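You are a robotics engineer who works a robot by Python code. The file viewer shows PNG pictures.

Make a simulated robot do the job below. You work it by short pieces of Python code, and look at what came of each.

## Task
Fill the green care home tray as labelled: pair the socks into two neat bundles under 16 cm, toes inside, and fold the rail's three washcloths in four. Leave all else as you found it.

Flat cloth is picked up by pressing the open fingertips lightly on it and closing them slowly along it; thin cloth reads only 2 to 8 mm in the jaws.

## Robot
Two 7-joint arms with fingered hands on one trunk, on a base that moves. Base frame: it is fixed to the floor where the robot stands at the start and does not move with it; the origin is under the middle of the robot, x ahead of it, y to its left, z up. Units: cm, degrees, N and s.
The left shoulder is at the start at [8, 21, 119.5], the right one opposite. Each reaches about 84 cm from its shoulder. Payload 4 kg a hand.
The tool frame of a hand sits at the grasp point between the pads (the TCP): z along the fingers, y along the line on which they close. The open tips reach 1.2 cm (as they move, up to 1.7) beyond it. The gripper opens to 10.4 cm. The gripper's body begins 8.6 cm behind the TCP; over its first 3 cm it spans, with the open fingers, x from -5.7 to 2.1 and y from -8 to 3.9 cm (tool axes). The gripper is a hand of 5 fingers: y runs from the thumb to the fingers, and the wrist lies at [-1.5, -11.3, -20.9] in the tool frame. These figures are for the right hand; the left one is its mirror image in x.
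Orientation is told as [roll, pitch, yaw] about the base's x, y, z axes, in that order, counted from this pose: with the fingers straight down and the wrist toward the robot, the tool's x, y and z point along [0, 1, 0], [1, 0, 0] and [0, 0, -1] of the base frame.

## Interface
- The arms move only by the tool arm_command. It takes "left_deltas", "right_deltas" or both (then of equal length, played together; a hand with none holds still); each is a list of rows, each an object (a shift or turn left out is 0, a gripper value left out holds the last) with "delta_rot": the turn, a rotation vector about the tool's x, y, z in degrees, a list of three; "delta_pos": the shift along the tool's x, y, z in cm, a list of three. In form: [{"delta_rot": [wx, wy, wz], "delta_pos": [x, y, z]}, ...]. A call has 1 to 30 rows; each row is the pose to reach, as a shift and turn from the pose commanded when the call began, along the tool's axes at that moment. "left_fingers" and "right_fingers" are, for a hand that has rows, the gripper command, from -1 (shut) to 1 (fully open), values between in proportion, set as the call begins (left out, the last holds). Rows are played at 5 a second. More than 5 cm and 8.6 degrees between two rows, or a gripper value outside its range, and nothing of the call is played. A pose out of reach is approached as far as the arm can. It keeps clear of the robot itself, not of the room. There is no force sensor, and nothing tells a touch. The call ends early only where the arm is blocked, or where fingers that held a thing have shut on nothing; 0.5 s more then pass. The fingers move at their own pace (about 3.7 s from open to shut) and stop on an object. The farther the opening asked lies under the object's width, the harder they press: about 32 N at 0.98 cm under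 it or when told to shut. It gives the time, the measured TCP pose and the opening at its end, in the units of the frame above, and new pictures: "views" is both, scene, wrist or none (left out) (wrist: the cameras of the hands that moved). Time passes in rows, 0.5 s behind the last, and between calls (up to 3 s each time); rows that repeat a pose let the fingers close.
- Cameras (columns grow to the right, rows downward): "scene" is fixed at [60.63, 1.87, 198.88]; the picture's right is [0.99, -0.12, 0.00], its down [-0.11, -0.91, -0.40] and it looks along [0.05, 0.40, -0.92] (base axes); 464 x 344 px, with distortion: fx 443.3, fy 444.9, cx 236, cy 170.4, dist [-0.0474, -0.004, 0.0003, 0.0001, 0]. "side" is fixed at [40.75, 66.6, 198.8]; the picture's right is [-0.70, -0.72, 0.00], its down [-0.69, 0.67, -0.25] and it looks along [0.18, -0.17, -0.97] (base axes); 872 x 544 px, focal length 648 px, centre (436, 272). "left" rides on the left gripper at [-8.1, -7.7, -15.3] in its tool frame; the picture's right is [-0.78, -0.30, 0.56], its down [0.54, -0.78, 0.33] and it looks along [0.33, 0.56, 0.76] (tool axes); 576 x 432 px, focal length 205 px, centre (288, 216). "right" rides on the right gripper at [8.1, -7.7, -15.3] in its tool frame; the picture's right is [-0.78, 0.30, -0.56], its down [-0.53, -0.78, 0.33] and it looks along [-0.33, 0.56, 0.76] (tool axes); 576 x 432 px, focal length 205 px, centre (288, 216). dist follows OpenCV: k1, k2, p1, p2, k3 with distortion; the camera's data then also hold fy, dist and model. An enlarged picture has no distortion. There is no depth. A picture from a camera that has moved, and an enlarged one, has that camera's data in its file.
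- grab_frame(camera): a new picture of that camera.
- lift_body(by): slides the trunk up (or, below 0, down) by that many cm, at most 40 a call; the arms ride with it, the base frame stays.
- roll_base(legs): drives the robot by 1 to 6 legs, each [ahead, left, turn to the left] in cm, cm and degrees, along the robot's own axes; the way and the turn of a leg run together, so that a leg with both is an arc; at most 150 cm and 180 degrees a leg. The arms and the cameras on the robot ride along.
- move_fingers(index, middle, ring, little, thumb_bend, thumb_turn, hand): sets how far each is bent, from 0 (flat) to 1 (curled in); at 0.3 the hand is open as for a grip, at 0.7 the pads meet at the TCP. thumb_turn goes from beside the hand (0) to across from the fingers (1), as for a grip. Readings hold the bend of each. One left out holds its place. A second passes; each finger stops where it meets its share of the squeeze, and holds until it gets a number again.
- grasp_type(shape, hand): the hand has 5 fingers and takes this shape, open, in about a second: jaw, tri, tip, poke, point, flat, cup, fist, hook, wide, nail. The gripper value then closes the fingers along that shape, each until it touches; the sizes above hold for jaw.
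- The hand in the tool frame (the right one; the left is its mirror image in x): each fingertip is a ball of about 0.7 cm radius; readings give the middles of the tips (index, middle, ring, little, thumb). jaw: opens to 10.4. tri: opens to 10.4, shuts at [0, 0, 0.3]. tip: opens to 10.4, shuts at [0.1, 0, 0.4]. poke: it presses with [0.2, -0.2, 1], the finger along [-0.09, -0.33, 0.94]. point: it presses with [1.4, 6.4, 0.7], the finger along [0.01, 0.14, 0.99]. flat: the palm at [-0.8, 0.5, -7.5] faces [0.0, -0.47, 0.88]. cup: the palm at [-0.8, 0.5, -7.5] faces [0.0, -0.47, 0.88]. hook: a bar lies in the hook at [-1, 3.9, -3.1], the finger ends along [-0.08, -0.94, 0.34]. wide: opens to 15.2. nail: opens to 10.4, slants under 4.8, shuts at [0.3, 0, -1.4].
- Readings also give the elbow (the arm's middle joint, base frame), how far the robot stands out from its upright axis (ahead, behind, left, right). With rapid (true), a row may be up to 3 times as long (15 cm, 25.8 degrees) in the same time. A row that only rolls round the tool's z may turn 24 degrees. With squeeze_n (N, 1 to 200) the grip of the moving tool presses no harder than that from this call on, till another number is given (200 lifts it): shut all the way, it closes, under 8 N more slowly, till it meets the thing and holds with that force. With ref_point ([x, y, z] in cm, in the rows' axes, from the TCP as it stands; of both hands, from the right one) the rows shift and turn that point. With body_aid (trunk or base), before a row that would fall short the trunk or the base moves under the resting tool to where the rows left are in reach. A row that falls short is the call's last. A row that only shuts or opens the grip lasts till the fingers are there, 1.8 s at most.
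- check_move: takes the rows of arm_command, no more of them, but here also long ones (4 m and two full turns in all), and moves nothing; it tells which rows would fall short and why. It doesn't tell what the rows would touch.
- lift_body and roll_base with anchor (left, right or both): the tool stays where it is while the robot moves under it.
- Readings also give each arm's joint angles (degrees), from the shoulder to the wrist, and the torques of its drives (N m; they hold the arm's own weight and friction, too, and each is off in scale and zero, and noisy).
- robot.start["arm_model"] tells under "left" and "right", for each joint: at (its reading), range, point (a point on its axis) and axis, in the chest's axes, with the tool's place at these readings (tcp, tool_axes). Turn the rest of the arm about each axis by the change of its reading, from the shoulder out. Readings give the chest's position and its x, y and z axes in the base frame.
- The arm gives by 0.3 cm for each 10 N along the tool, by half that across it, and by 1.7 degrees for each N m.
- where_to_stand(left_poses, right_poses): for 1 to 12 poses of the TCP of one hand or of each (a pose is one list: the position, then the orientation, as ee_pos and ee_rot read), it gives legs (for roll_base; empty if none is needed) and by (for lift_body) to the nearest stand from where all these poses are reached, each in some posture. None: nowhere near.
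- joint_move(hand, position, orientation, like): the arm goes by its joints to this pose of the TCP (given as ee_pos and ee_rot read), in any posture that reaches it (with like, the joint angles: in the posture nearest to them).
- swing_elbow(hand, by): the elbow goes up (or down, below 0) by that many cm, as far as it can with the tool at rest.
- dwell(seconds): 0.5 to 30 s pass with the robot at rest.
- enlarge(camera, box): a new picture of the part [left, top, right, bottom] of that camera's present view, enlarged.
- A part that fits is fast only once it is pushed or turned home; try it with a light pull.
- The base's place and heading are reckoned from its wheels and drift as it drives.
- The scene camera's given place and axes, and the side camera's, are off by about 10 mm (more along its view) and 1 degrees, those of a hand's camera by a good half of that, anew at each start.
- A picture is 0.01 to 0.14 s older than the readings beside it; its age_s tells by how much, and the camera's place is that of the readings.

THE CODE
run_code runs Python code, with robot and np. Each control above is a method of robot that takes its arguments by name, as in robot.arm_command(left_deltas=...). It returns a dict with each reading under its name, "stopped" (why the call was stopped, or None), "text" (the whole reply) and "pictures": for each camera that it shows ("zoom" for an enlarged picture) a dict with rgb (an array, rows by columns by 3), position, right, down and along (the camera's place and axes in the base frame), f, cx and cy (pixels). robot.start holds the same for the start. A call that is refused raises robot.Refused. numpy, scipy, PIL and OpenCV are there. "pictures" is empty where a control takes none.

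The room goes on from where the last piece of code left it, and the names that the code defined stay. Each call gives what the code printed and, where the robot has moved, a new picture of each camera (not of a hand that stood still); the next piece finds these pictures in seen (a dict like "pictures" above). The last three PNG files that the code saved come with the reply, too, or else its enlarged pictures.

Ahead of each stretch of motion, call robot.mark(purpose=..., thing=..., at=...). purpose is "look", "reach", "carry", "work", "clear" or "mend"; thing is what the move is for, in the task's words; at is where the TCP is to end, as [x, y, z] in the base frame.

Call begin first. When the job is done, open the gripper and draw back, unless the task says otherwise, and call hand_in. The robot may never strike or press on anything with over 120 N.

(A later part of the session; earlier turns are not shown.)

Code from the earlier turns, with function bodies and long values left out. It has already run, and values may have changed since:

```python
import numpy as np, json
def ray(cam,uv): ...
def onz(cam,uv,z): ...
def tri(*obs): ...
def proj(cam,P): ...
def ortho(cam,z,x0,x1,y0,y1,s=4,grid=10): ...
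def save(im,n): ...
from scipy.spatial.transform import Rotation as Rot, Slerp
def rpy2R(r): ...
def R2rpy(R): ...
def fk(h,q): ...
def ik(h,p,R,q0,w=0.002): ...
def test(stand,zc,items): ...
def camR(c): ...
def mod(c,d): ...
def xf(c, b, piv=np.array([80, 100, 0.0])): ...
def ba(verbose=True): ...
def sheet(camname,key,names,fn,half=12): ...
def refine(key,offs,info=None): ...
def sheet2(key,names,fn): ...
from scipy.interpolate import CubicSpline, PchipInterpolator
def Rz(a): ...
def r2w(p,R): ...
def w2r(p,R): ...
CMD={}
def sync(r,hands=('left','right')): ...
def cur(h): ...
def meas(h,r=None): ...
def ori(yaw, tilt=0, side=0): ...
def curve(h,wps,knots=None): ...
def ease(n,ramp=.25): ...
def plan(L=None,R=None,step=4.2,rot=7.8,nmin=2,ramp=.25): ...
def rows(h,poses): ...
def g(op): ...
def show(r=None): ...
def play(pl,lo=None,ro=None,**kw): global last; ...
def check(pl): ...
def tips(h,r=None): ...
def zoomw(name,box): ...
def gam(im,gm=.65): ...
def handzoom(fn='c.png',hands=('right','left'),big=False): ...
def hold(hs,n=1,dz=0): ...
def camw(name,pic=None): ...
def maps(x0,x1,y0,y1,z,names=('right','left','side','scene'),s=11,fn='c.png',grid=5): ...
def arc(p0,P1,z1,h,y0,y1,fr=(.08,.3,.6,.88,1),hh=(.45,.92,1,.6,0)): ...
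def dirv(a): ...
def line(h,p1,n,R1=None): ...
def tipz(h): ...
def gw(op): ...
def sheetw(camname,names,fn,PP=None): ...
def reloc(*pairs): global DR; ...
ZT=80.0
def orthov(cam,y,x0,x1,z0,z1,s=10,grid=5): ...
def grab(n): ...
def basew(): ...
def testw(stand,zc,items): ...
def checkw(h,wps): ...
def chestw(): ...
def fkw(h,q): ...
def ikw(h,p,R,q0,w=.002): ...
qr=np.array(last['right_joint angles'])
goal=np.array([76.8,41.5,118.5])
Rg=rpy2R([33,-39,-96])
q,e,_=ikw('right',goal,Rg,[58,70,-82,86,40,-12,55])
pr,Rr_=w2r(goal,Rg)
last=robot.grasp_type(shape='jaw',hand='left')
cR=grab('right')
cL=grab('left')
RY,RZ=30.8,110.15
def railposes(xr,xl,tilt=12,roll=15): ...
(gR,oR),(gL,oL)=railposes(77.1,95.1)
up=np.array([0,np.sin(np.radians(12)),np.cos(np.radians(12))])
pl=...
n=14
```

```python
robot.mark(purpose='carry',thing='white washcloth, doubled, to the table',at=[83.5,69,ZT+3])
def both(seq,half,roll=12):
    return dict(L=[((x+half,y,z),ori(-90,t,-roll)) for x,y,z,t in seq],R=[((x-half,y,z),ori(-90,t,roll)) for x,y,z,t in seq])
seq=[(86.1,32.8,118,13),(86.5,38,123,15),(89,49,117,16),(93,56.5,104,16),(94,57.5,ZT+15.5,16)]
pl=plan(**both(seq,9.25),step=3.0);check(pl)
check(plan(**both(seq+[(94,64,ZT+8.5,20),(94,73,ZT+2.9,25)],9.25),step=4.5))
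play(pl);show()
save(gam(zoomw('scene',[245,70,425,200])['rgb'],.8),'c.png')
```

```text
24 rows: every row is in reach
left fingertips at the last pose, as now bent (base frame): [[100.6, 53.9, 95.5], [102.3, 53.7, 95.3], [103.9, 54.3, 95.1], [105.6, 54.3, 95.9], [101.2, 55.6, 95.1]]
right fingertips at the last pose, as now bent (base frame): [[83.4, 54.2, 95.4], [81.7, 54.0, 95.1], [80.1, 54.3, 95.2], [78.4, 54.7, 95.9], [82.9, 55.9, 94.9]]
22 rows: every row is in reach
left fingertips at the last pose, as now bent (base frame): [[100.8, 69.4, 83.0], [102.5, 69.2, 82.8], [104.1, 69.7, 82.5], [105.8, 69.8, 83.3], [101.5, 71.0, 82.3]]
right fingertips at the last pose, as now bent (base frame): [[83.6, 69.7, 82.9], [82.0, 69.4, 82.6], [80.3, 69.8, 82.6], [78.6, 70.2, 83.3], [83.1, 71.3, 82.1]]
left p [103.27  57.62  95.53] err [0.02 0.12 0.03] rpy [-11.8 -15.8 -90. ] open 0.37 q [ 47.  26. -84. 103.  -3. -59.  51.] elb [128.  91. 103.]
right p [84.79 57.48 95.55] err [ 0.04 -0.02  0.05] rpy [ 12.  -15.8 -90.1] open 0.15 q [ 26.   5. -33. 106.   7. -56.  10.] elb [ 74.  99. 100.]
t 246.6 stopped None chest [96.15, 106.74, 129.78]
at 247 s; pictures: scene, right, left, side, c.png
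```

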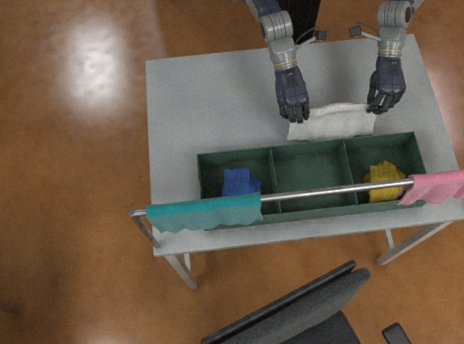

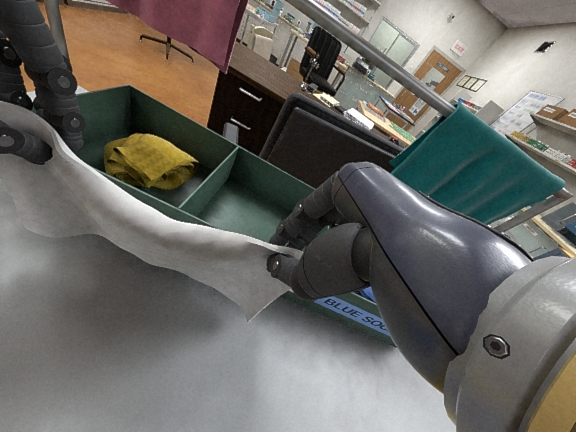

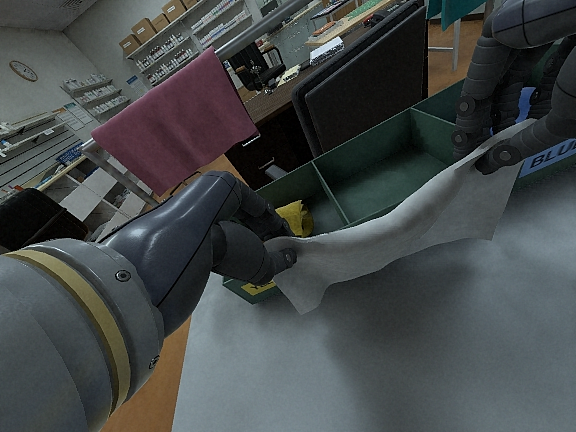

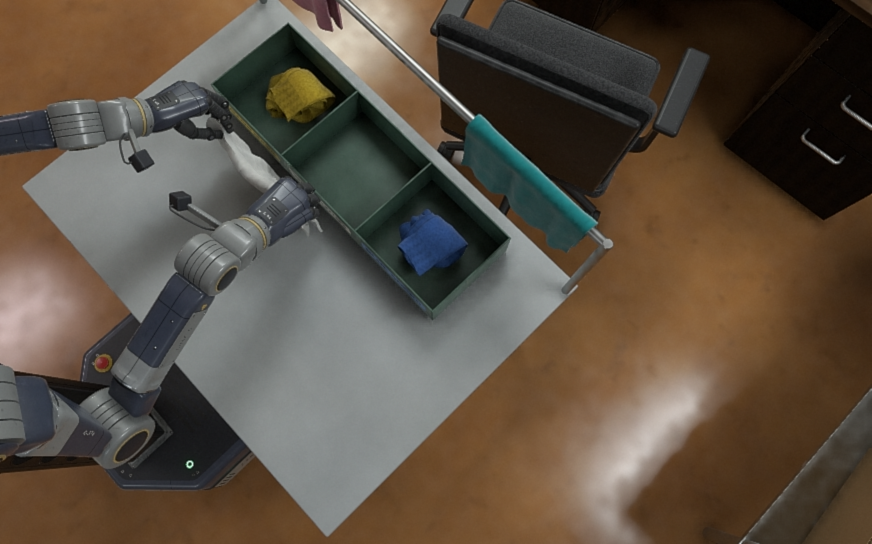

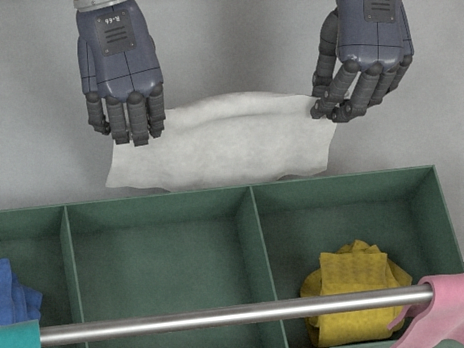

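```python
seq=[(94,60.5,ZT+12,17),(94,66,ZT+7.3,21),(94,71.5,ZT+3.8,24),(94,74,ZT+3.0,25)]
play(plan(**both(seq,9.25),step=2.0));show()
maps(76,112,52,82,80.6,s=13,grid=2)
```

```text
left p [103.24  74.15  83.03] err [-0.01  0.15  0.03] rpy [-12.2 -25.2 -89.9] open 0.35 q [ 17. -37. -25.  99.   0.  -3.  -4.] elb [112. 118. 107.]
right p [84.77 74.04 83.06] err [0.02 0.04 0.06] rpy [ 12.1 -24.9 -90.2] open 0.15 q [ -2. -36.  -5. 102.  38.  -5. -30.] elb [ 75. 118. 107.]
t 252.0 stopped None chest [96.11, 106.97, 129.77]
at 252 s; pictures: scene, right, left, side, c.png
```

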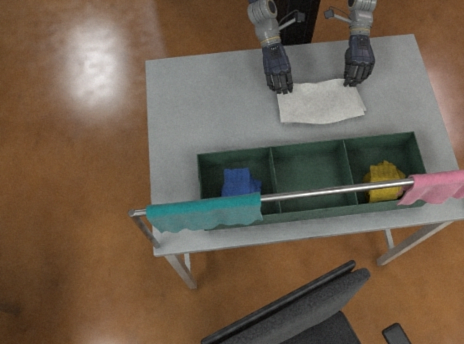

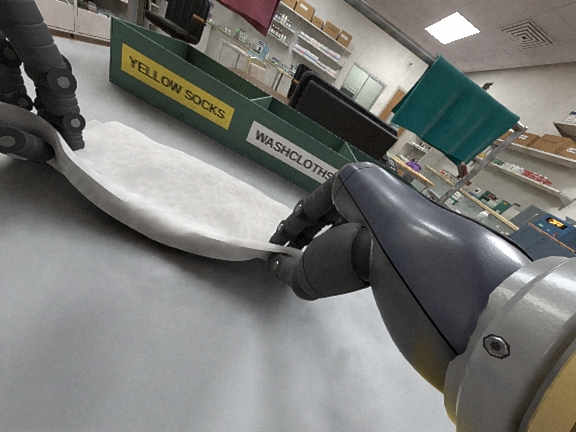

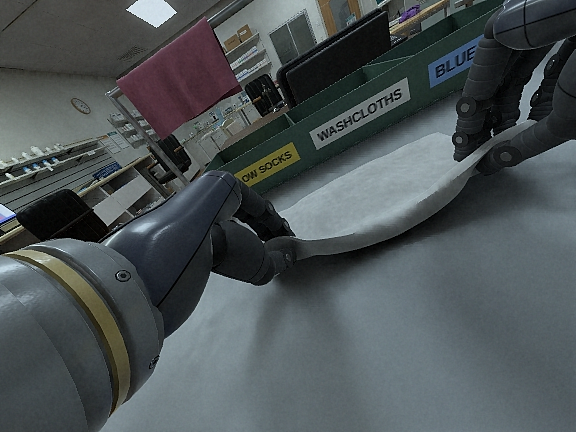

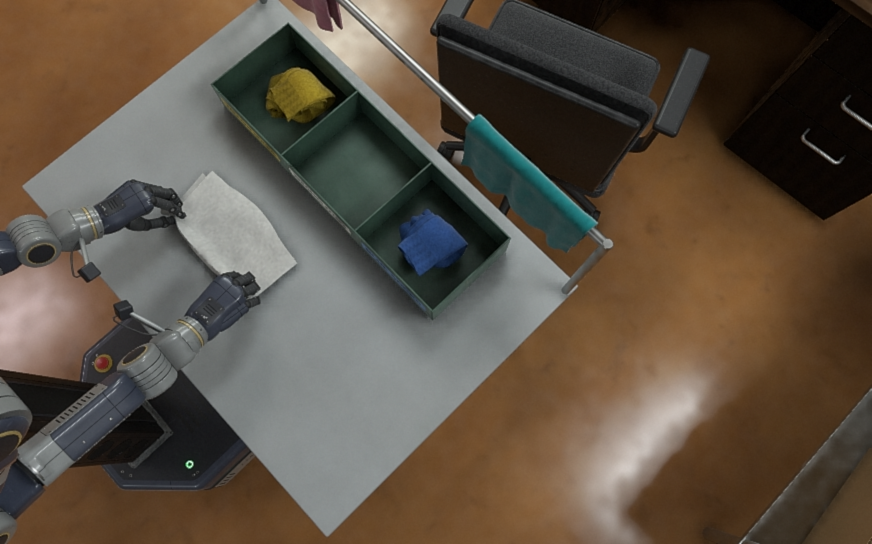

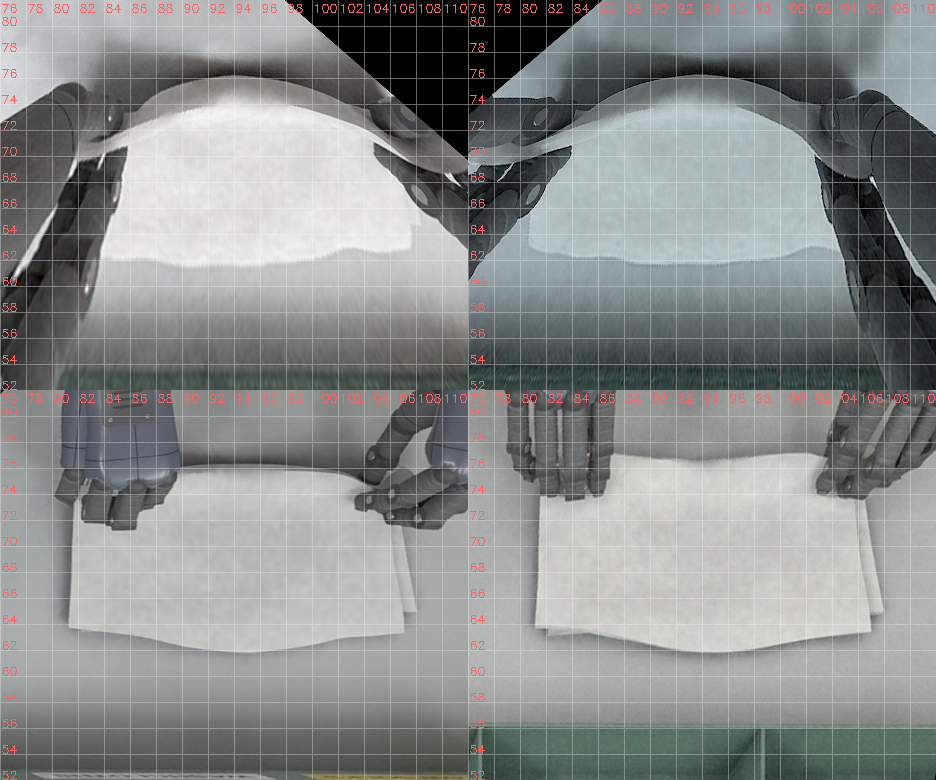

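```python
robot.mark(purpose='clear',thing='white washcloth folded in half',at=[81,67,ZT+7])
pL,oL=cur('left');pR,oR=cur('right')
play({'left':line('left',pL+[0,.3,.5],4),'right':line('right',pR+[0,.3,.5],4)},lo=3.5,ro=3.5)
robot.mark(purpose='reach',thing='short edge of the white washcloth',at=[81.5,66.5,ZT+1.2])
pl=plan(L=[(pL+[.5,1,4.5],),((110,71,ZT+12),ori(-100,10,-6)),((116,68,ZT+16),ori(-110,0,0))],R=[(pR+[-.5,1,4.5],),((82,72,ZT+9),ori(-50,10,5)),((82.3,69.6,ZT+6),ori(-3,5,0))],step=3);check(pl)
play(pl,lo=4.3,ro=4.4);show()
maps(76,112,52,82,80.6,s=13,grid=2)
```

```text
18 rows: every row is in reach
left fingertips at the last pose, as now bent (base frame): [[112.7, 62.9, 95.6], [114.3, 62.3, 95.6], [115.9, 61.7, 96.0], [117.2, 61.0, 97.2], [115.1, 67.4, 95.7]]
right fingertips at the last pose, as now bent (base frame): [[83.0, 67.4, 85.8], [82.9, 65.7, 85.8], [82.8, 64.0, 86.2], [82.8, 62.6, 87.4], [77.9, 67.1, 85.5]]
left p [116.04  68.13  96.03] err [0.04 0.13 0.03] rpy [  -0.2   -0.1 -109.7] open 4.29 q [ 15.   2.  -8. 120.  16. -87. -22.] elb [117. 100. 100.]
right p [82.35 69.6  86.03] err [ 0.05 -0.    0.03] rpy [-0.1 -4.9 -3.2] open 4.36 q [ -15.   14.   34.   86.   34. -106.  -97.] elb [ 77.  94. 100.]
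t 257.8 stopped None chest [96.15, 106.79, 129.71]
at 258 s; pictures: scene, right, left, side, c.png
```

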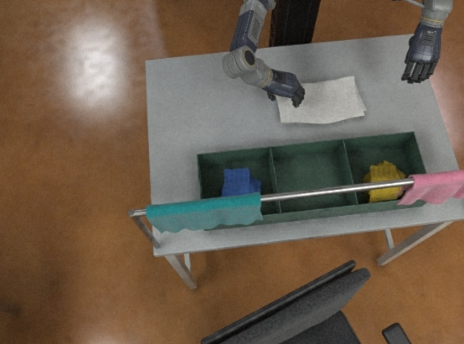

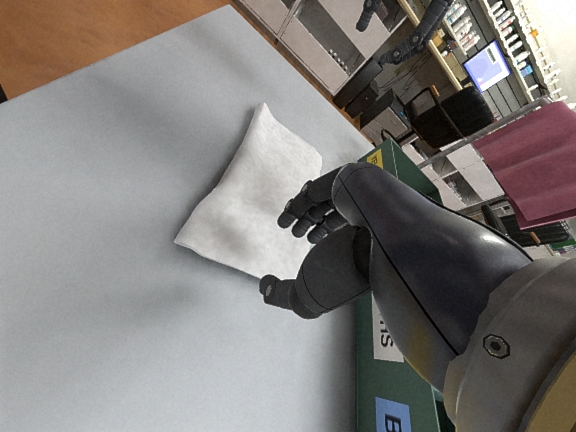

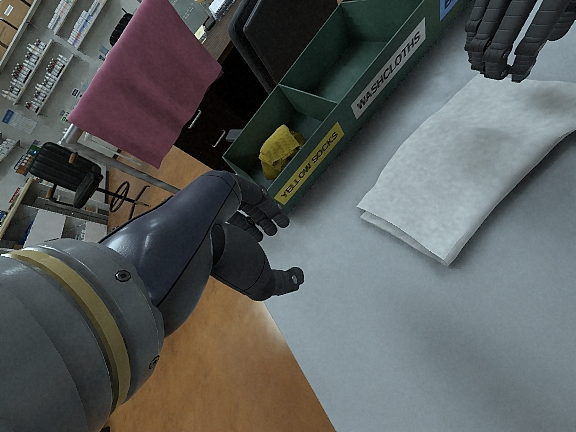

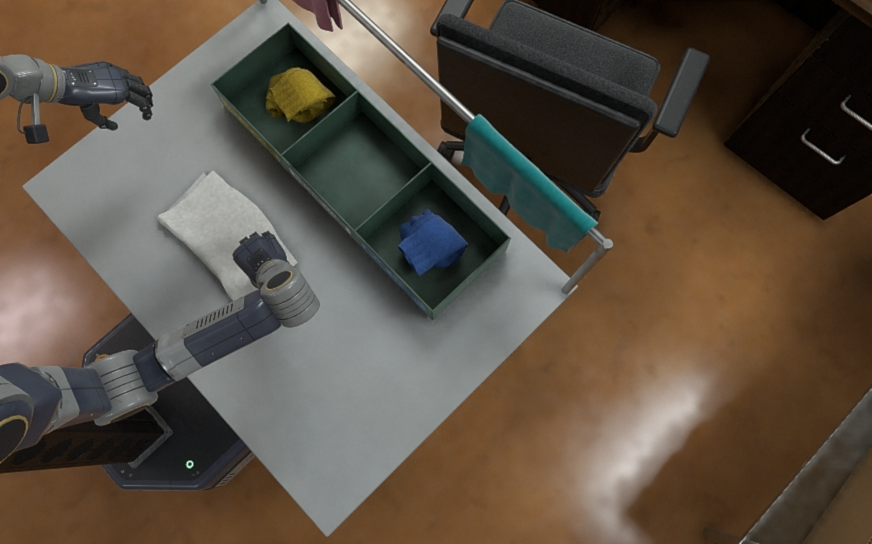

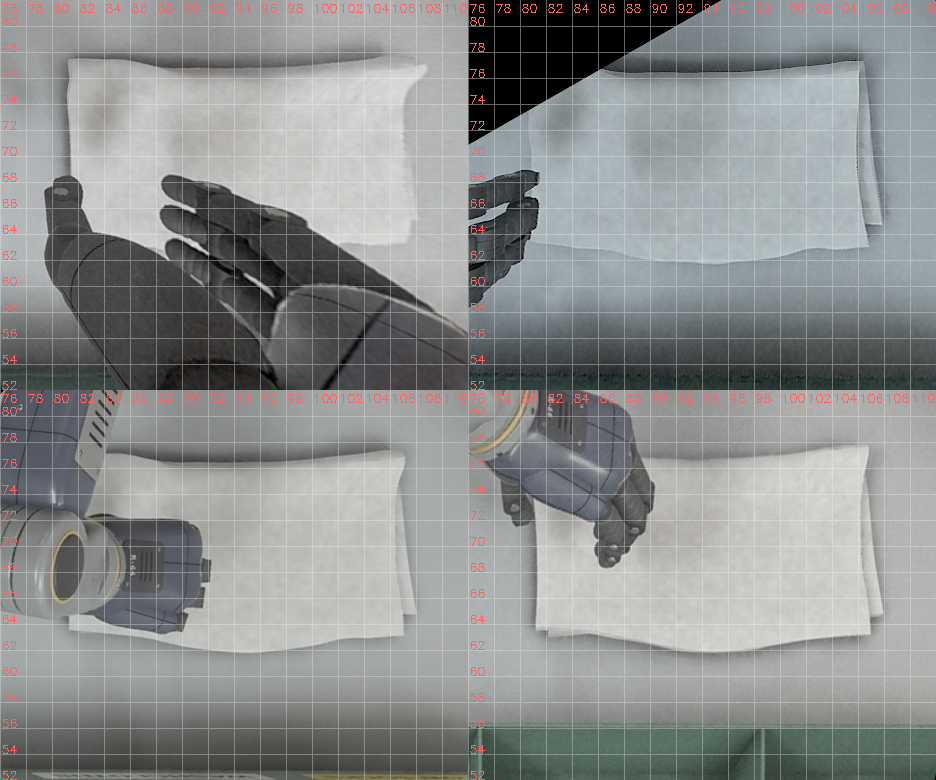

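```python
G=np.array([83.25,70.6])
pl=plan(R=[((*G,ZT+3.6),ori(-1,5)),((*G,ZT+1.9),)],step=1.6);check(pl)
check(plan(R=[((*G,ZT+1.2),ori(-1,5)),((85,70.6,ZT+1.2),),((88,70,ZT+12),ori(-10,3)),((92,66,ZT+24),ori(-45,0)),((88,56,ZT+32),ori(-85,0)),((86.1,49,ZT+31),ori(-90,0)),((86.1,49,ZT+22),),((86.1,38.5,ZT+9.5),),((86.1,44.8,ZT+3.3),)]))
play(pl,ro=4.1);print(last['right_opening'])
robot.mark(purpose='work',thing='fold the white washcloth in four into WASHCLOTHS',at=[84,42,ZT+3.3])
play({'right':line('right',np.r_[G,ZT+1.1],2)});print(tipz('right'))
pl={'right':line('right',np.r_[G+1.8*dirv(-1),ZT+1.2],8)};pl['right']+=[pl['right'][-1]]
play(pl,ro=0,squeeze_n=15);print(tipz('right'),last['right_fingertips']);show()
handzoom('b.png',hands=['right'],big=True)
save(gam(zoomw('left',[400,20,576,152])['rgb'],.6),'a.png')
```

```text
4 rows: every row is in reach
right fingertips at the last pose, as now bent (base frame): [[84.4, 68.4, 81.8], [84.3, 66.7, 81.8], [84.3, 65.0, 82.2], [84.3, 63.6, 83.4], [78.5, 68.0, 81.4]]
37 rows: every row is in reach
right fingertips at the last pose, as now bent (base frame): [[84.5, 39.2, 82.9], [82.8, 39.2, 82.9], [81.1, 39.1, 83.3], [79.7, 39.0, 84.5], [84.0, 45.1, 83.0]]
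4.09
[80.62 80.56 80.96 82.23 80.15]
[80.48 80.49 80.9  82.06 80.36] [[0.63, 0.79, 0.43], [-1.19, 0.68, 0.41], [-2.76, 0.23, -0.03], [-4.27, 0.39, -1.18], [-0.04, -1.38, 0.36]]
left p [116.    68.19  95.99] err [-0.    0.19 -0.01] rpy [  -0.2   -0.1 -109.7] open 4.29 q [ 15.   2.  -8. 119.  16. -87. -22.] elb [117. 100. 100.]
right p [85.08 70.54 81.54] err [ 0.03 -0.03  0.34] rpy [-0.2 -5.  -1.1] open 0.18 q [-18.  10.  31.  80.  36. -97. -99.] elb [ 77.  96. 100.]
t 262.1 stopped None chest [96.15, 106.88, 129.72]
at 262 s; pictures: scene, right, side, b.png, a.png
```

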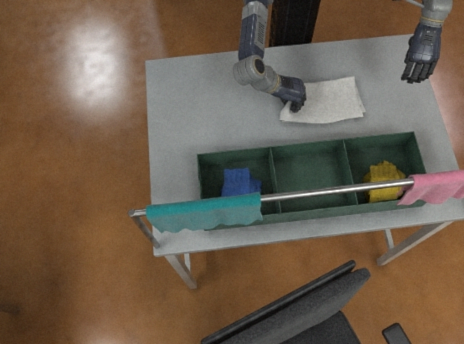

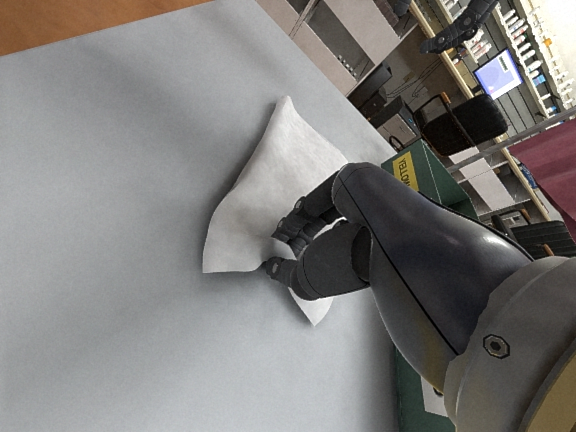

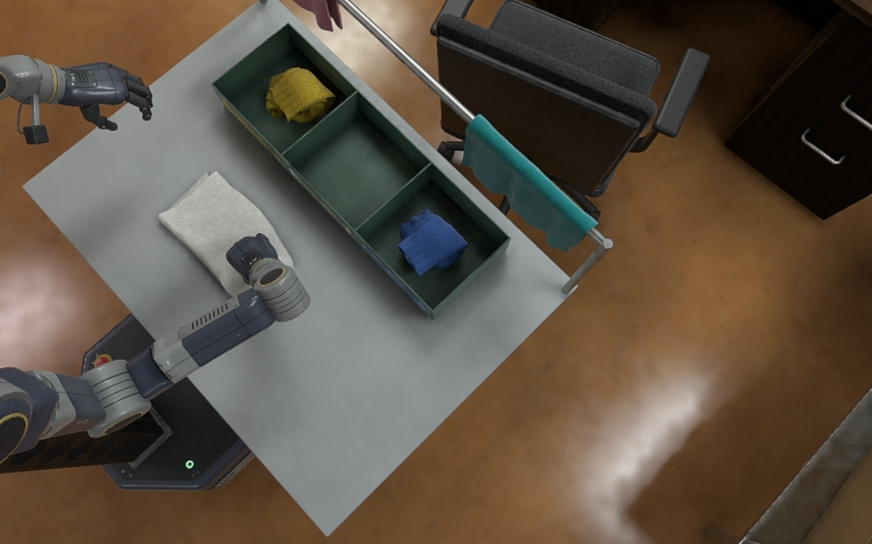

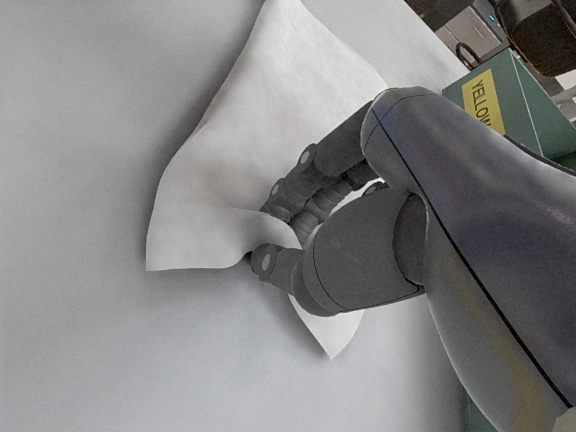

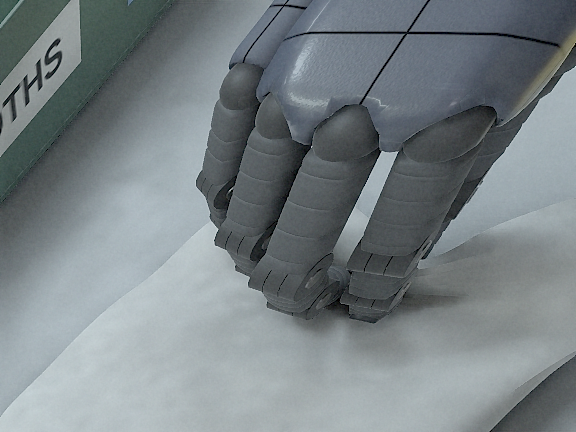

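```python
play(plan(R=[((85.6,70.5,ZT+4.5),),((89,70,ZT+12),ori(-6,2)),((94,68,ZT+21),ori(-25,0))],step=2.4));show();print(last['right_fingertips'])
save(gam(zoomw('left',[330,0,576,185])['rgb'],.6),'a.png')
```

```text
left p [116.03  68.16  95.98] err [ 0.03  0.16 -0.02] rpy [  -0.2   -0.1 -109.7] open 4.29 q [ 15.   2.  -8. 120.  16. -87. -22.] elb [117. 100. 100.]
right p [ 94.04  67.99 101.01] err [ 0.04 -0.01  0.01] rpy [  0.2  -0.1 -24.9] open 0.0 q [ -33.   24.   25.  108.   22. -107.  -46.] elb [ 81.  91. 102.]
t 265.1 stopped None chest [96.18, 106.77, 129.71]
[[0.71, 0.74, 0.54], [-1.19, 0.69, 0.5], [-2.81, 0.0, 0.01], [-4.2, 0.24, -1.19], [-0.02, -1.22, 0.41]]
at 265 s; pictures: scene, right, side, a.png
```

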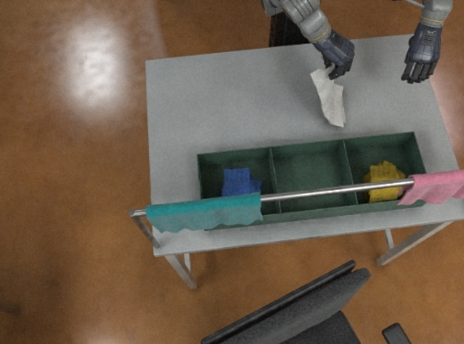

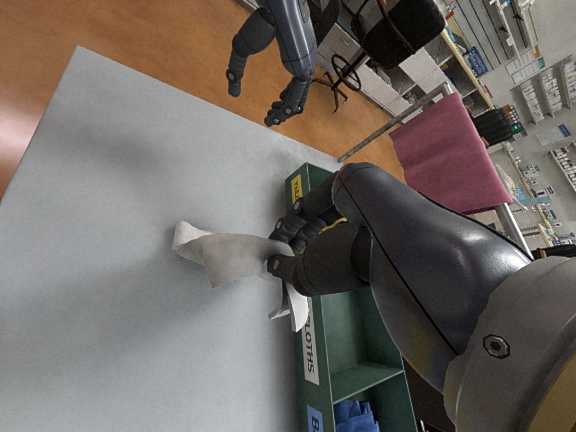

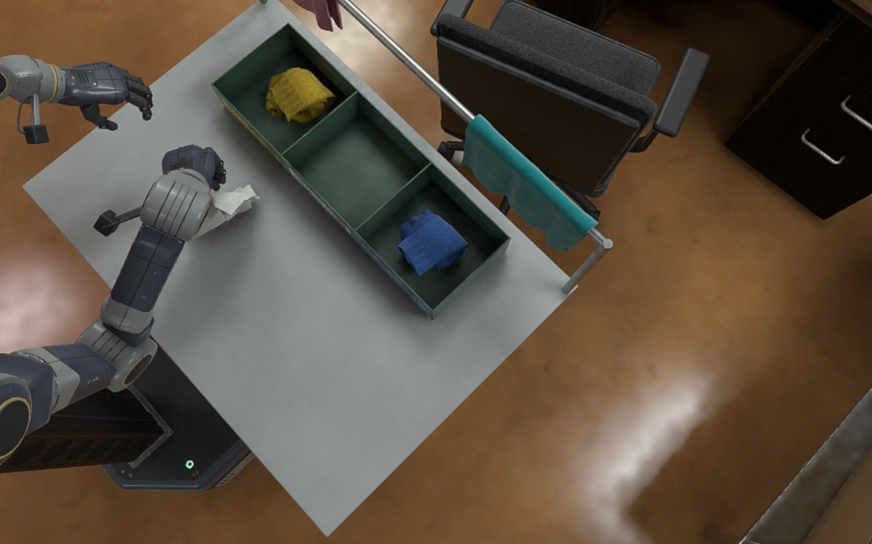

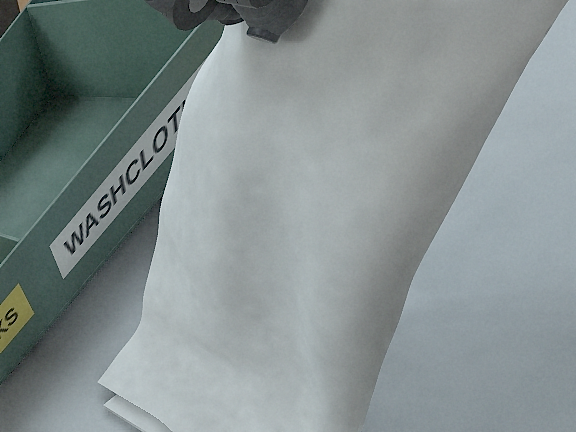

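```python
pl=plan(R=[((93,64,ZT+29),ori(-50,0)),((88.5,56,ZT+33),ori(-80,0)),((86.2,49,ZT+31),ori(-90,0)),((86.1,48.6,ZT+24),)],L=[((112,62,ZT+22),ori(-112,5,0)),((108,58,ZT+24),ori(-115,5,0))],step=3);check(pl)
play(pl);show()
save(gam(zoomw('side',[260,60,460,240])['rgb'],.6),'a.png')
```

```text
25 rows: every row is in reach
left fingertips at the last pose, as now bent (base frame): [[104.2, 52.8, 103.9], [105.8, 52.0, 103.9], [107.3, 51.3, 104.3], [108.5, 50.6, 105.5], [107.3, 57.7, 103.5]]
right fingertips at the last pose, as now bent (base frame): [[84.7, 45.2, 103.5], [82.8, 45.2, 103.5], [81.2, 45.9, 104.0], [79.8, 45.7, 105.2], [84.0, 47.1, 103.6]]
left p [108.08  58.19 104.04] err [0.08 0.19 0.04] rpy [   0.    -5.  -114.8] open 4.29 q [  4.  27. -13. 106.  16. -91.  -9.] elb [118.  87. 102.]
right p [ 86.16  48.57 103.97] err [ 0.06 -0.03 -0.03] rpy [ -0.    0.1 -89.8] open 0.0 q [-26.  45.  23.  82. -18. -86.  -1.] elb [ 84.  82. 107.]
t 270.5 stopped None chest [96.18, 106.65, 129.77]
at 271 s; pictures: scene, right, left, side, a.png
```

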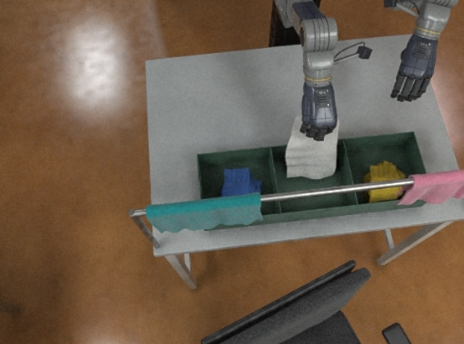

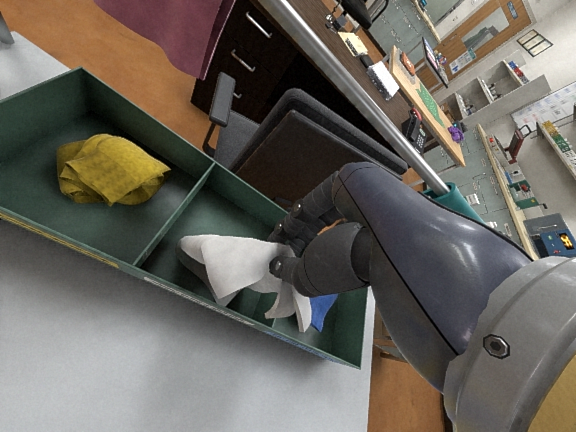

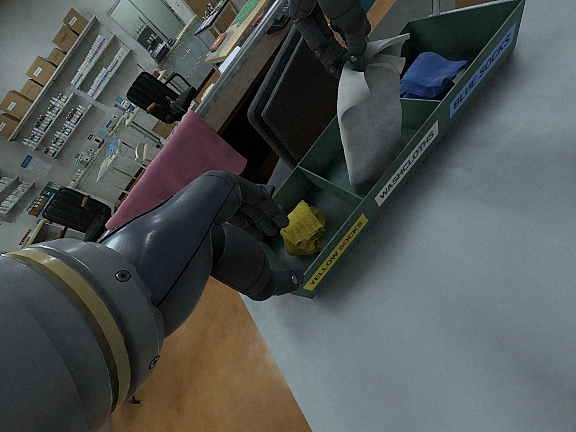

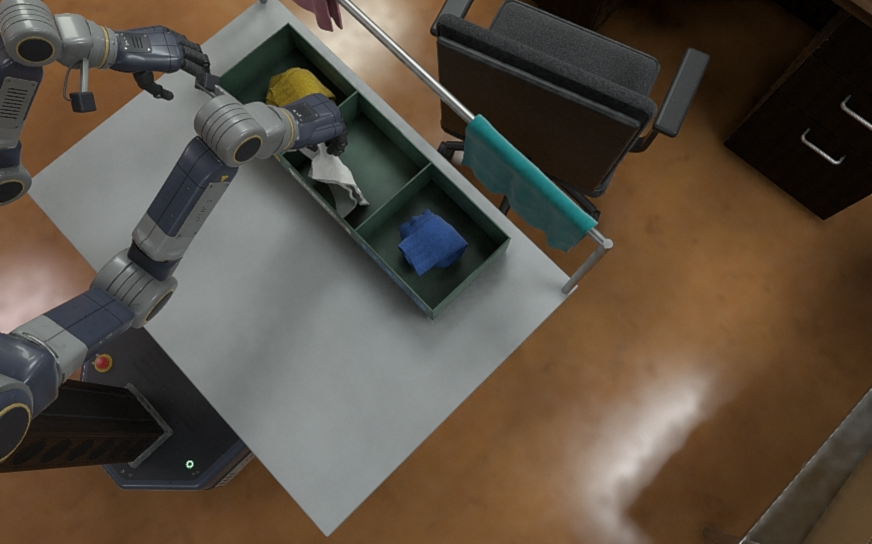

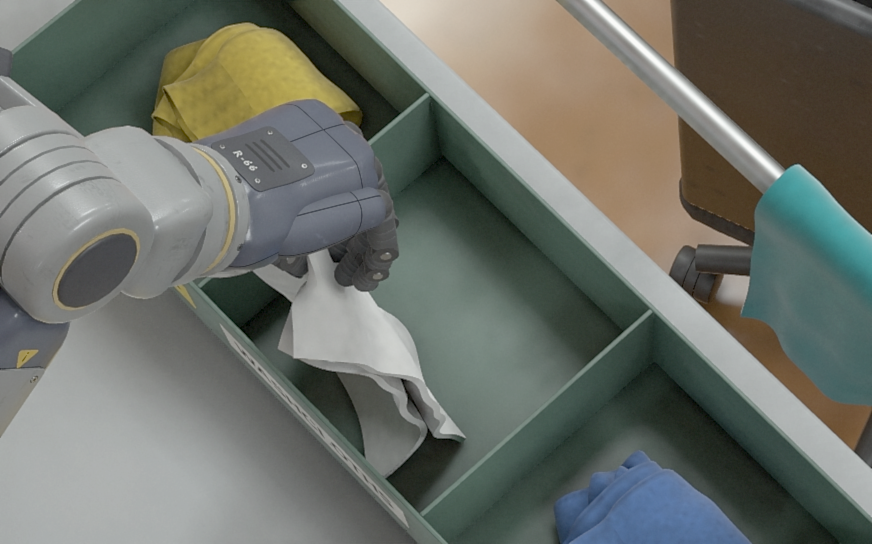

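```python
zs=zoomw('side',[260,60,460,240]);zc=zoomw('scene',[262,110,372,192]);save(gam(zc['rgb'],.7),'a.png')
zl=zoomw('left',[300,20,460,220]);save(gam(zl['rgb'],.5),'b.png')
zr=zoomw('right',[150,200,350,350]);save(gam(zr['rgb'],.6),'c.png')
print(tri((zs,(465,440)),(grab('scene'),(287,177.5))))
```

```text
(array([80.18, 46.03, 80.54]), [0.04, 0.04])
at 271 s; pictures: a.png, b.png, c.png
```

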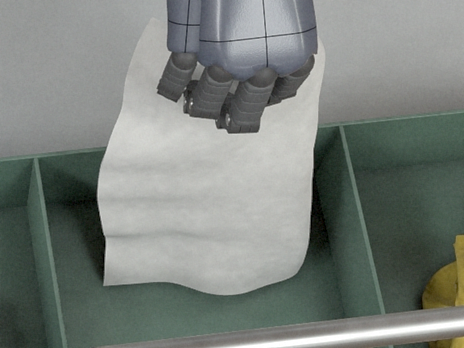

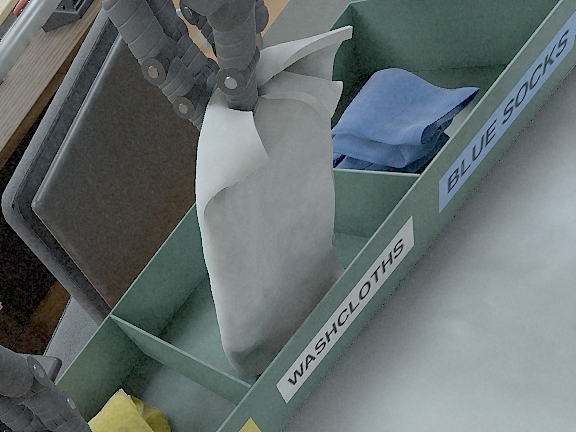

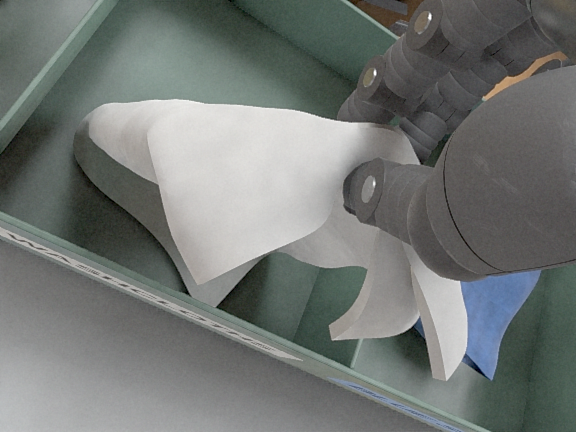

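```python
X=86.0
play(plan(R=[((X,50.6,ZT+24.6),),((X,50.2,ZT+23.3),),((X,46.5,ZT+22),),((X,43,ZT+18.6),),((X,40,ZT+14.6),),((X,38.6,ZT+12),)],step=1.8));show()
zs=zoomw('side',[260,60,460,240]);save(gam(zs['rgb'],.6),'a.png')
maps(72,100,30,56,80.8,names=('right','left','side','scene'),s=16,grid=2)
```

```text
left p [108.07  58.2  104.03] err [0.07 0.2  0.03] rpy [   0.    -5.  -114.8] open 4.29 q [  4.  27. -13. 106.  16. -91.  -9.] elb [118.  87. 102.]
right p [86.   38.56 91.98] err [-0.   -0.04 -0.02] rpy [ -0.1   0.1 -89.8] open 0.0 q [-16.  53.  22.  41. -19. -55.   3.] elb [ 82.  77. 110.]
t 275.1 stopped None chest [96.17, 106.61, 129.77]
at 275 s; pictures: scene, right, side, a.png, c.png
```

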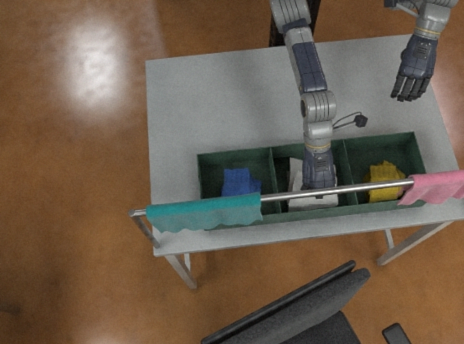

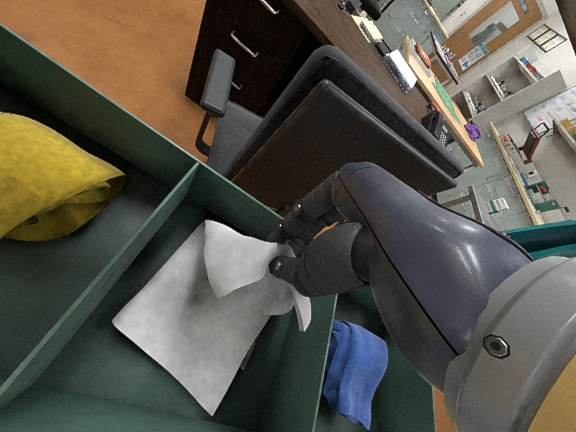

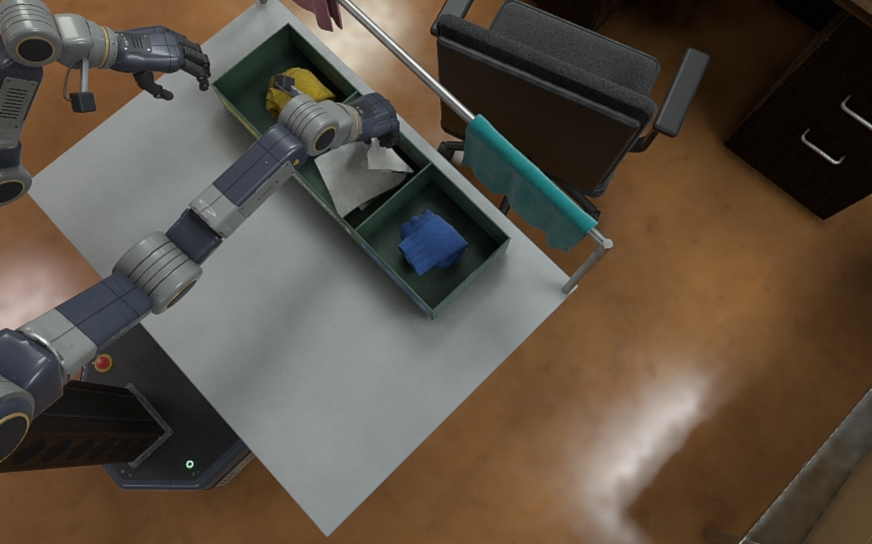

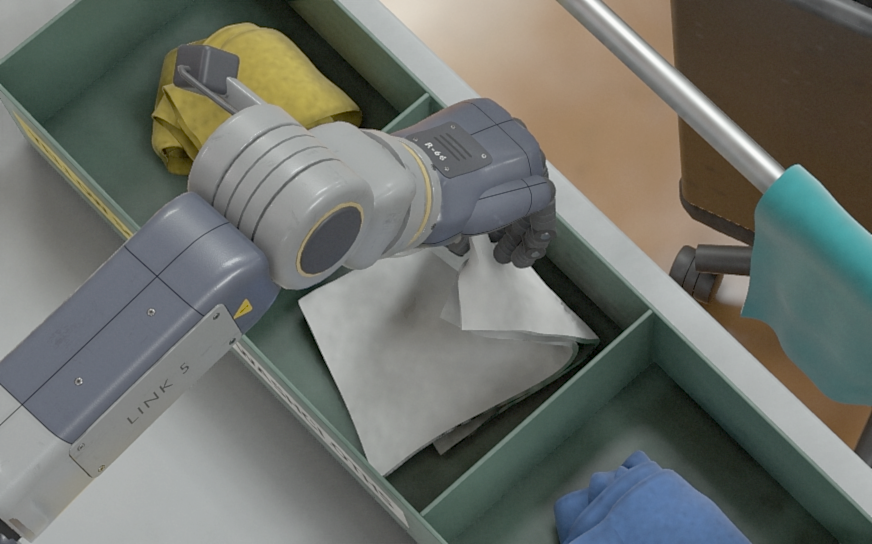

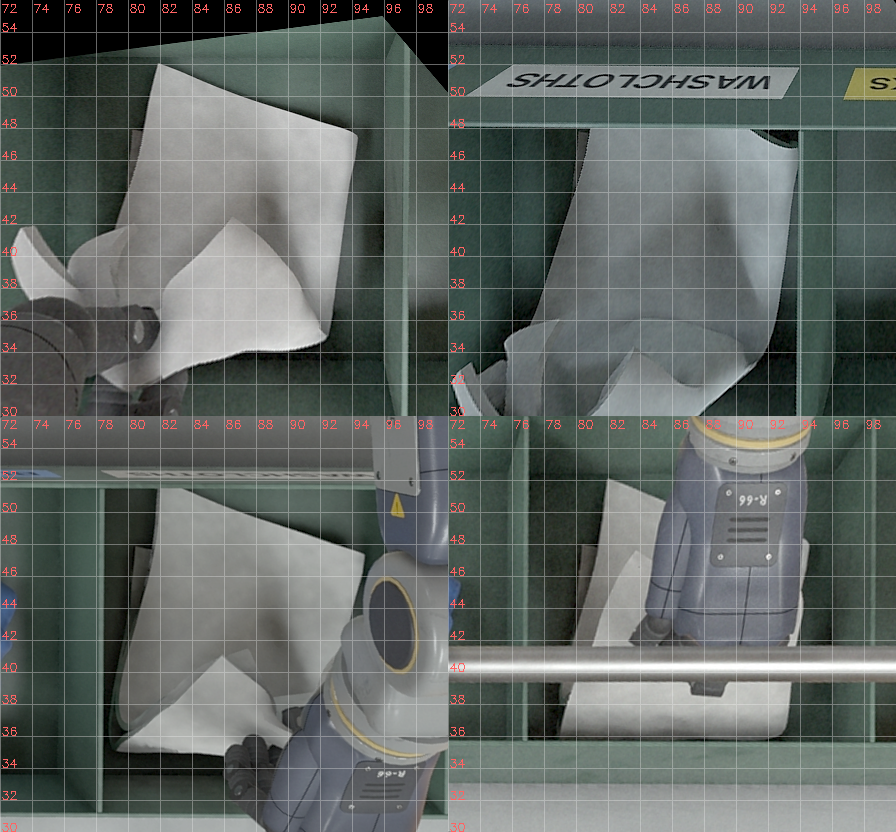

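```python
pl=plan(R=[((X,35.5,ZT+13.6),ori(-90,10)),((X,32.0,ZT+13.6),ori(-90,18))],step=1.2);check(pl)
play(pl);show()
maps(72,100,30,56,80.8,names=('right','side'),s=16,grid=2)
```

```text
9 rows: every row is in reach
right fingertips at the last pose, as now bent (base frame): [[84.4, 28.5, 93.3], [82.4, 28.5, 93.4], [80.8, 29.3, 93.6], [79.4, 29.5, 94.8], [83.4, 30.3, 92.9]]
left p [108.07  58.21 104.03] err [0.07 0.21 0.03] rpy [   0.    -5.  -114.8] open 4.29 q [  4.  27. -13. 106.  16. -91.  -9.] elb [118.  87. 102.]
right p [86.08 31.97 93.61] err [ 0.08 -0.03  0.01] rpy [ -0.1 -17.7 -89.8] open 0.0 q [-14.  54.  20.  32. -22. -31.   8.] elb [ 81.  77. 111.]
t 277.4 stopped None chest [96.17, 106.61, 129.77]
at 277 s; pictures: scene, right, side, c.png
```

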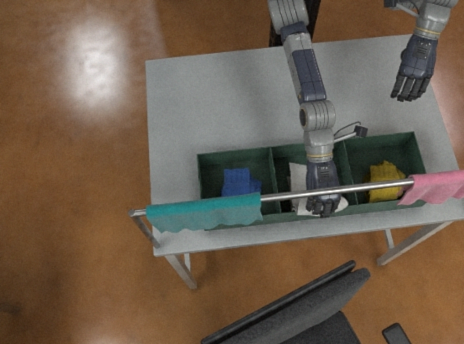

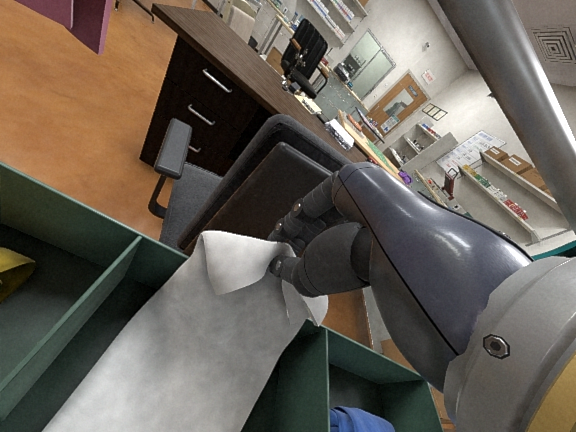

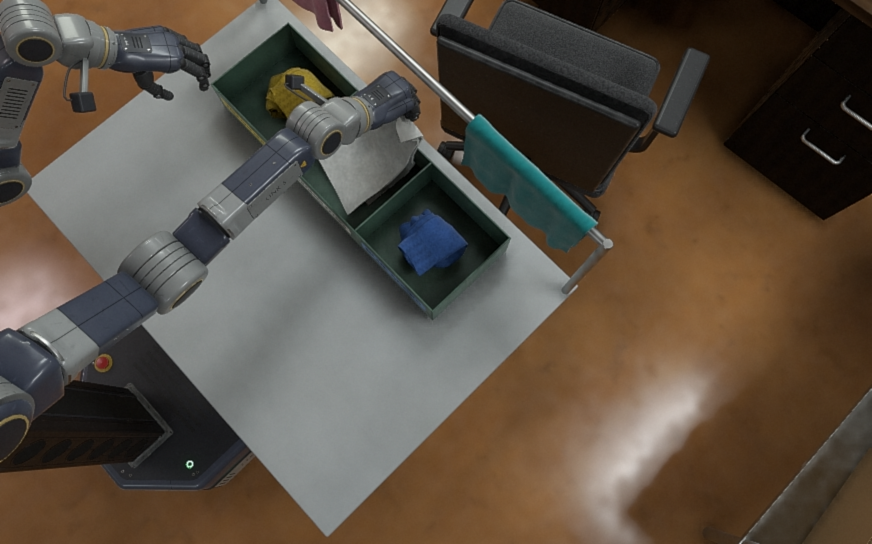

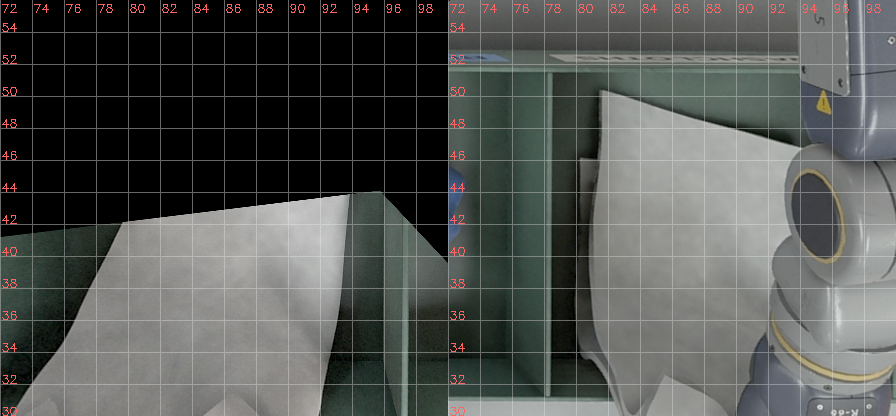

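```python
robot.mark(purpose='mend',thing='white washcloth: lay its lower half again, evenly',at=[84,35,ZT+14])
pl=plan(R=[((X,38,ZT+18),ori(-90,12)),((X,47,ZT+28),ori(-90,5)),((X,54,ZT+33.5),ori(-90,0)),((X,59.5,ZT+31),),((X,58.5,ZT+26.3),),((X,52.5,ZT+25),ori(-90,3)),((X,46,ZT+21),ori(-90,8)),((X,41,ZT+16.5),ori(-90,13))],step=2.6);check(pl)
play(pl);show()
zs=zoomw('side',[260,80,460,260]);save(gam(zs['rgb'],.6),'a.png')
zl=zoomw('left',[290,40,490,220]);save(gam(zl['rgb'],.5),'b.png')
```

```text
Traceback (most recent call last):
  File "code91", line 3, in <module>
    pl=plan(R=[((X,38,ZT+18),ori(-90,12)),((X,47,ZT+28),ori(-90,5)),((X,54,ZT+33.5),ori(-90,0)),((X,59.5,ZT+31),),((X,58.5,ZT+26.3),),((X,52.5,ZT+25),ori(-90,3)),((X,46,ZT+21),ori(-90,8)),((X,41,ZT+16.5),ori(-90,13))],step=2.6);check(pl)
  File "code13", line 37, in plan
    p,Rm=cs[h][0](s);rr=Rot.from_matrix(Rm)
         ~~~~~~~~^^^
  File "code13", line 25, in <lambda>
    return (lambda s:(sp(s),sl(np.clip(s,0,1)).as_matrix())),knots
                            ~~^^^^^^^^^^^^^^^^
ValueError: Interpolation times must be within the range [0.0, 0.9999999999999999], both inclusive.
at 277 s; pictures: none, as the robot has not moved
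```

```python
import inspect
show()
```

```text
left p [108.07  58.21 104.03] err [0.07 0.21 0.03] rpy [   0.    -5.  -114.8] open 4.29 q [  4.  27. -13. 106.  16. -91.  -9.] elb [118.  87. 102.]
right p [86.08 31.97 93.61] err [ 0.08 -0.03  0.01] rpy [ -0.1 -17.7 -89.8] open 0.0 q [-14.  54.  20.  32. -22. -31.   8.] elb [ 81.  77. 111.]
t 277.4 stopped None chest [96.17, 106.61, 129.77]
at 277 s; pictures: none, as the robot has not moved
```

```python
def curve(h,wps,knots=None):
    p0,Rr=cur(h);Ps=np.array([p0]+[np.array(w[0],float) for w in wps]);Rs=[Rr]
    for w in wps: Rs.append(w[1] if len(w)>1 and w[1] is not None else Rs[-1])
    RR=Rot.from_matrix(np.array(Rs))
    if knots is None:
        d=np.maximum(np.linalg.norm(np.diff(Ps,axis=0),axis=1),(RR[1:]*RR[:-1].inv()).magnitude()*180/np.pi*.55)+1e-3
        knots=np.r_[0,np.cumsum(d)]/d.sum()
    knots=np.array(knots);knots[-1]=1.0
    sp=PchipInterpolator(knots,Ps);sl=Slerp(knots,RR)
    return (lambda s:(sp(np.clip(s,0,1)),sl(np.clip(s,0,1)).as_matrix())),knots
ims=[robot.grab_frame(camera=n)['pictures'][n]['rgb'] for n in ('side','scene','left','right')]
save(gam(ims[0]),'a.png')
save(np.hstack([gam(ims[2]),gam(ims[3])]),'b.png')
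maps(70,105,25,60,ZT+1)
```

```text
at 277 s; pictures: a.png, b.png, c.png
```

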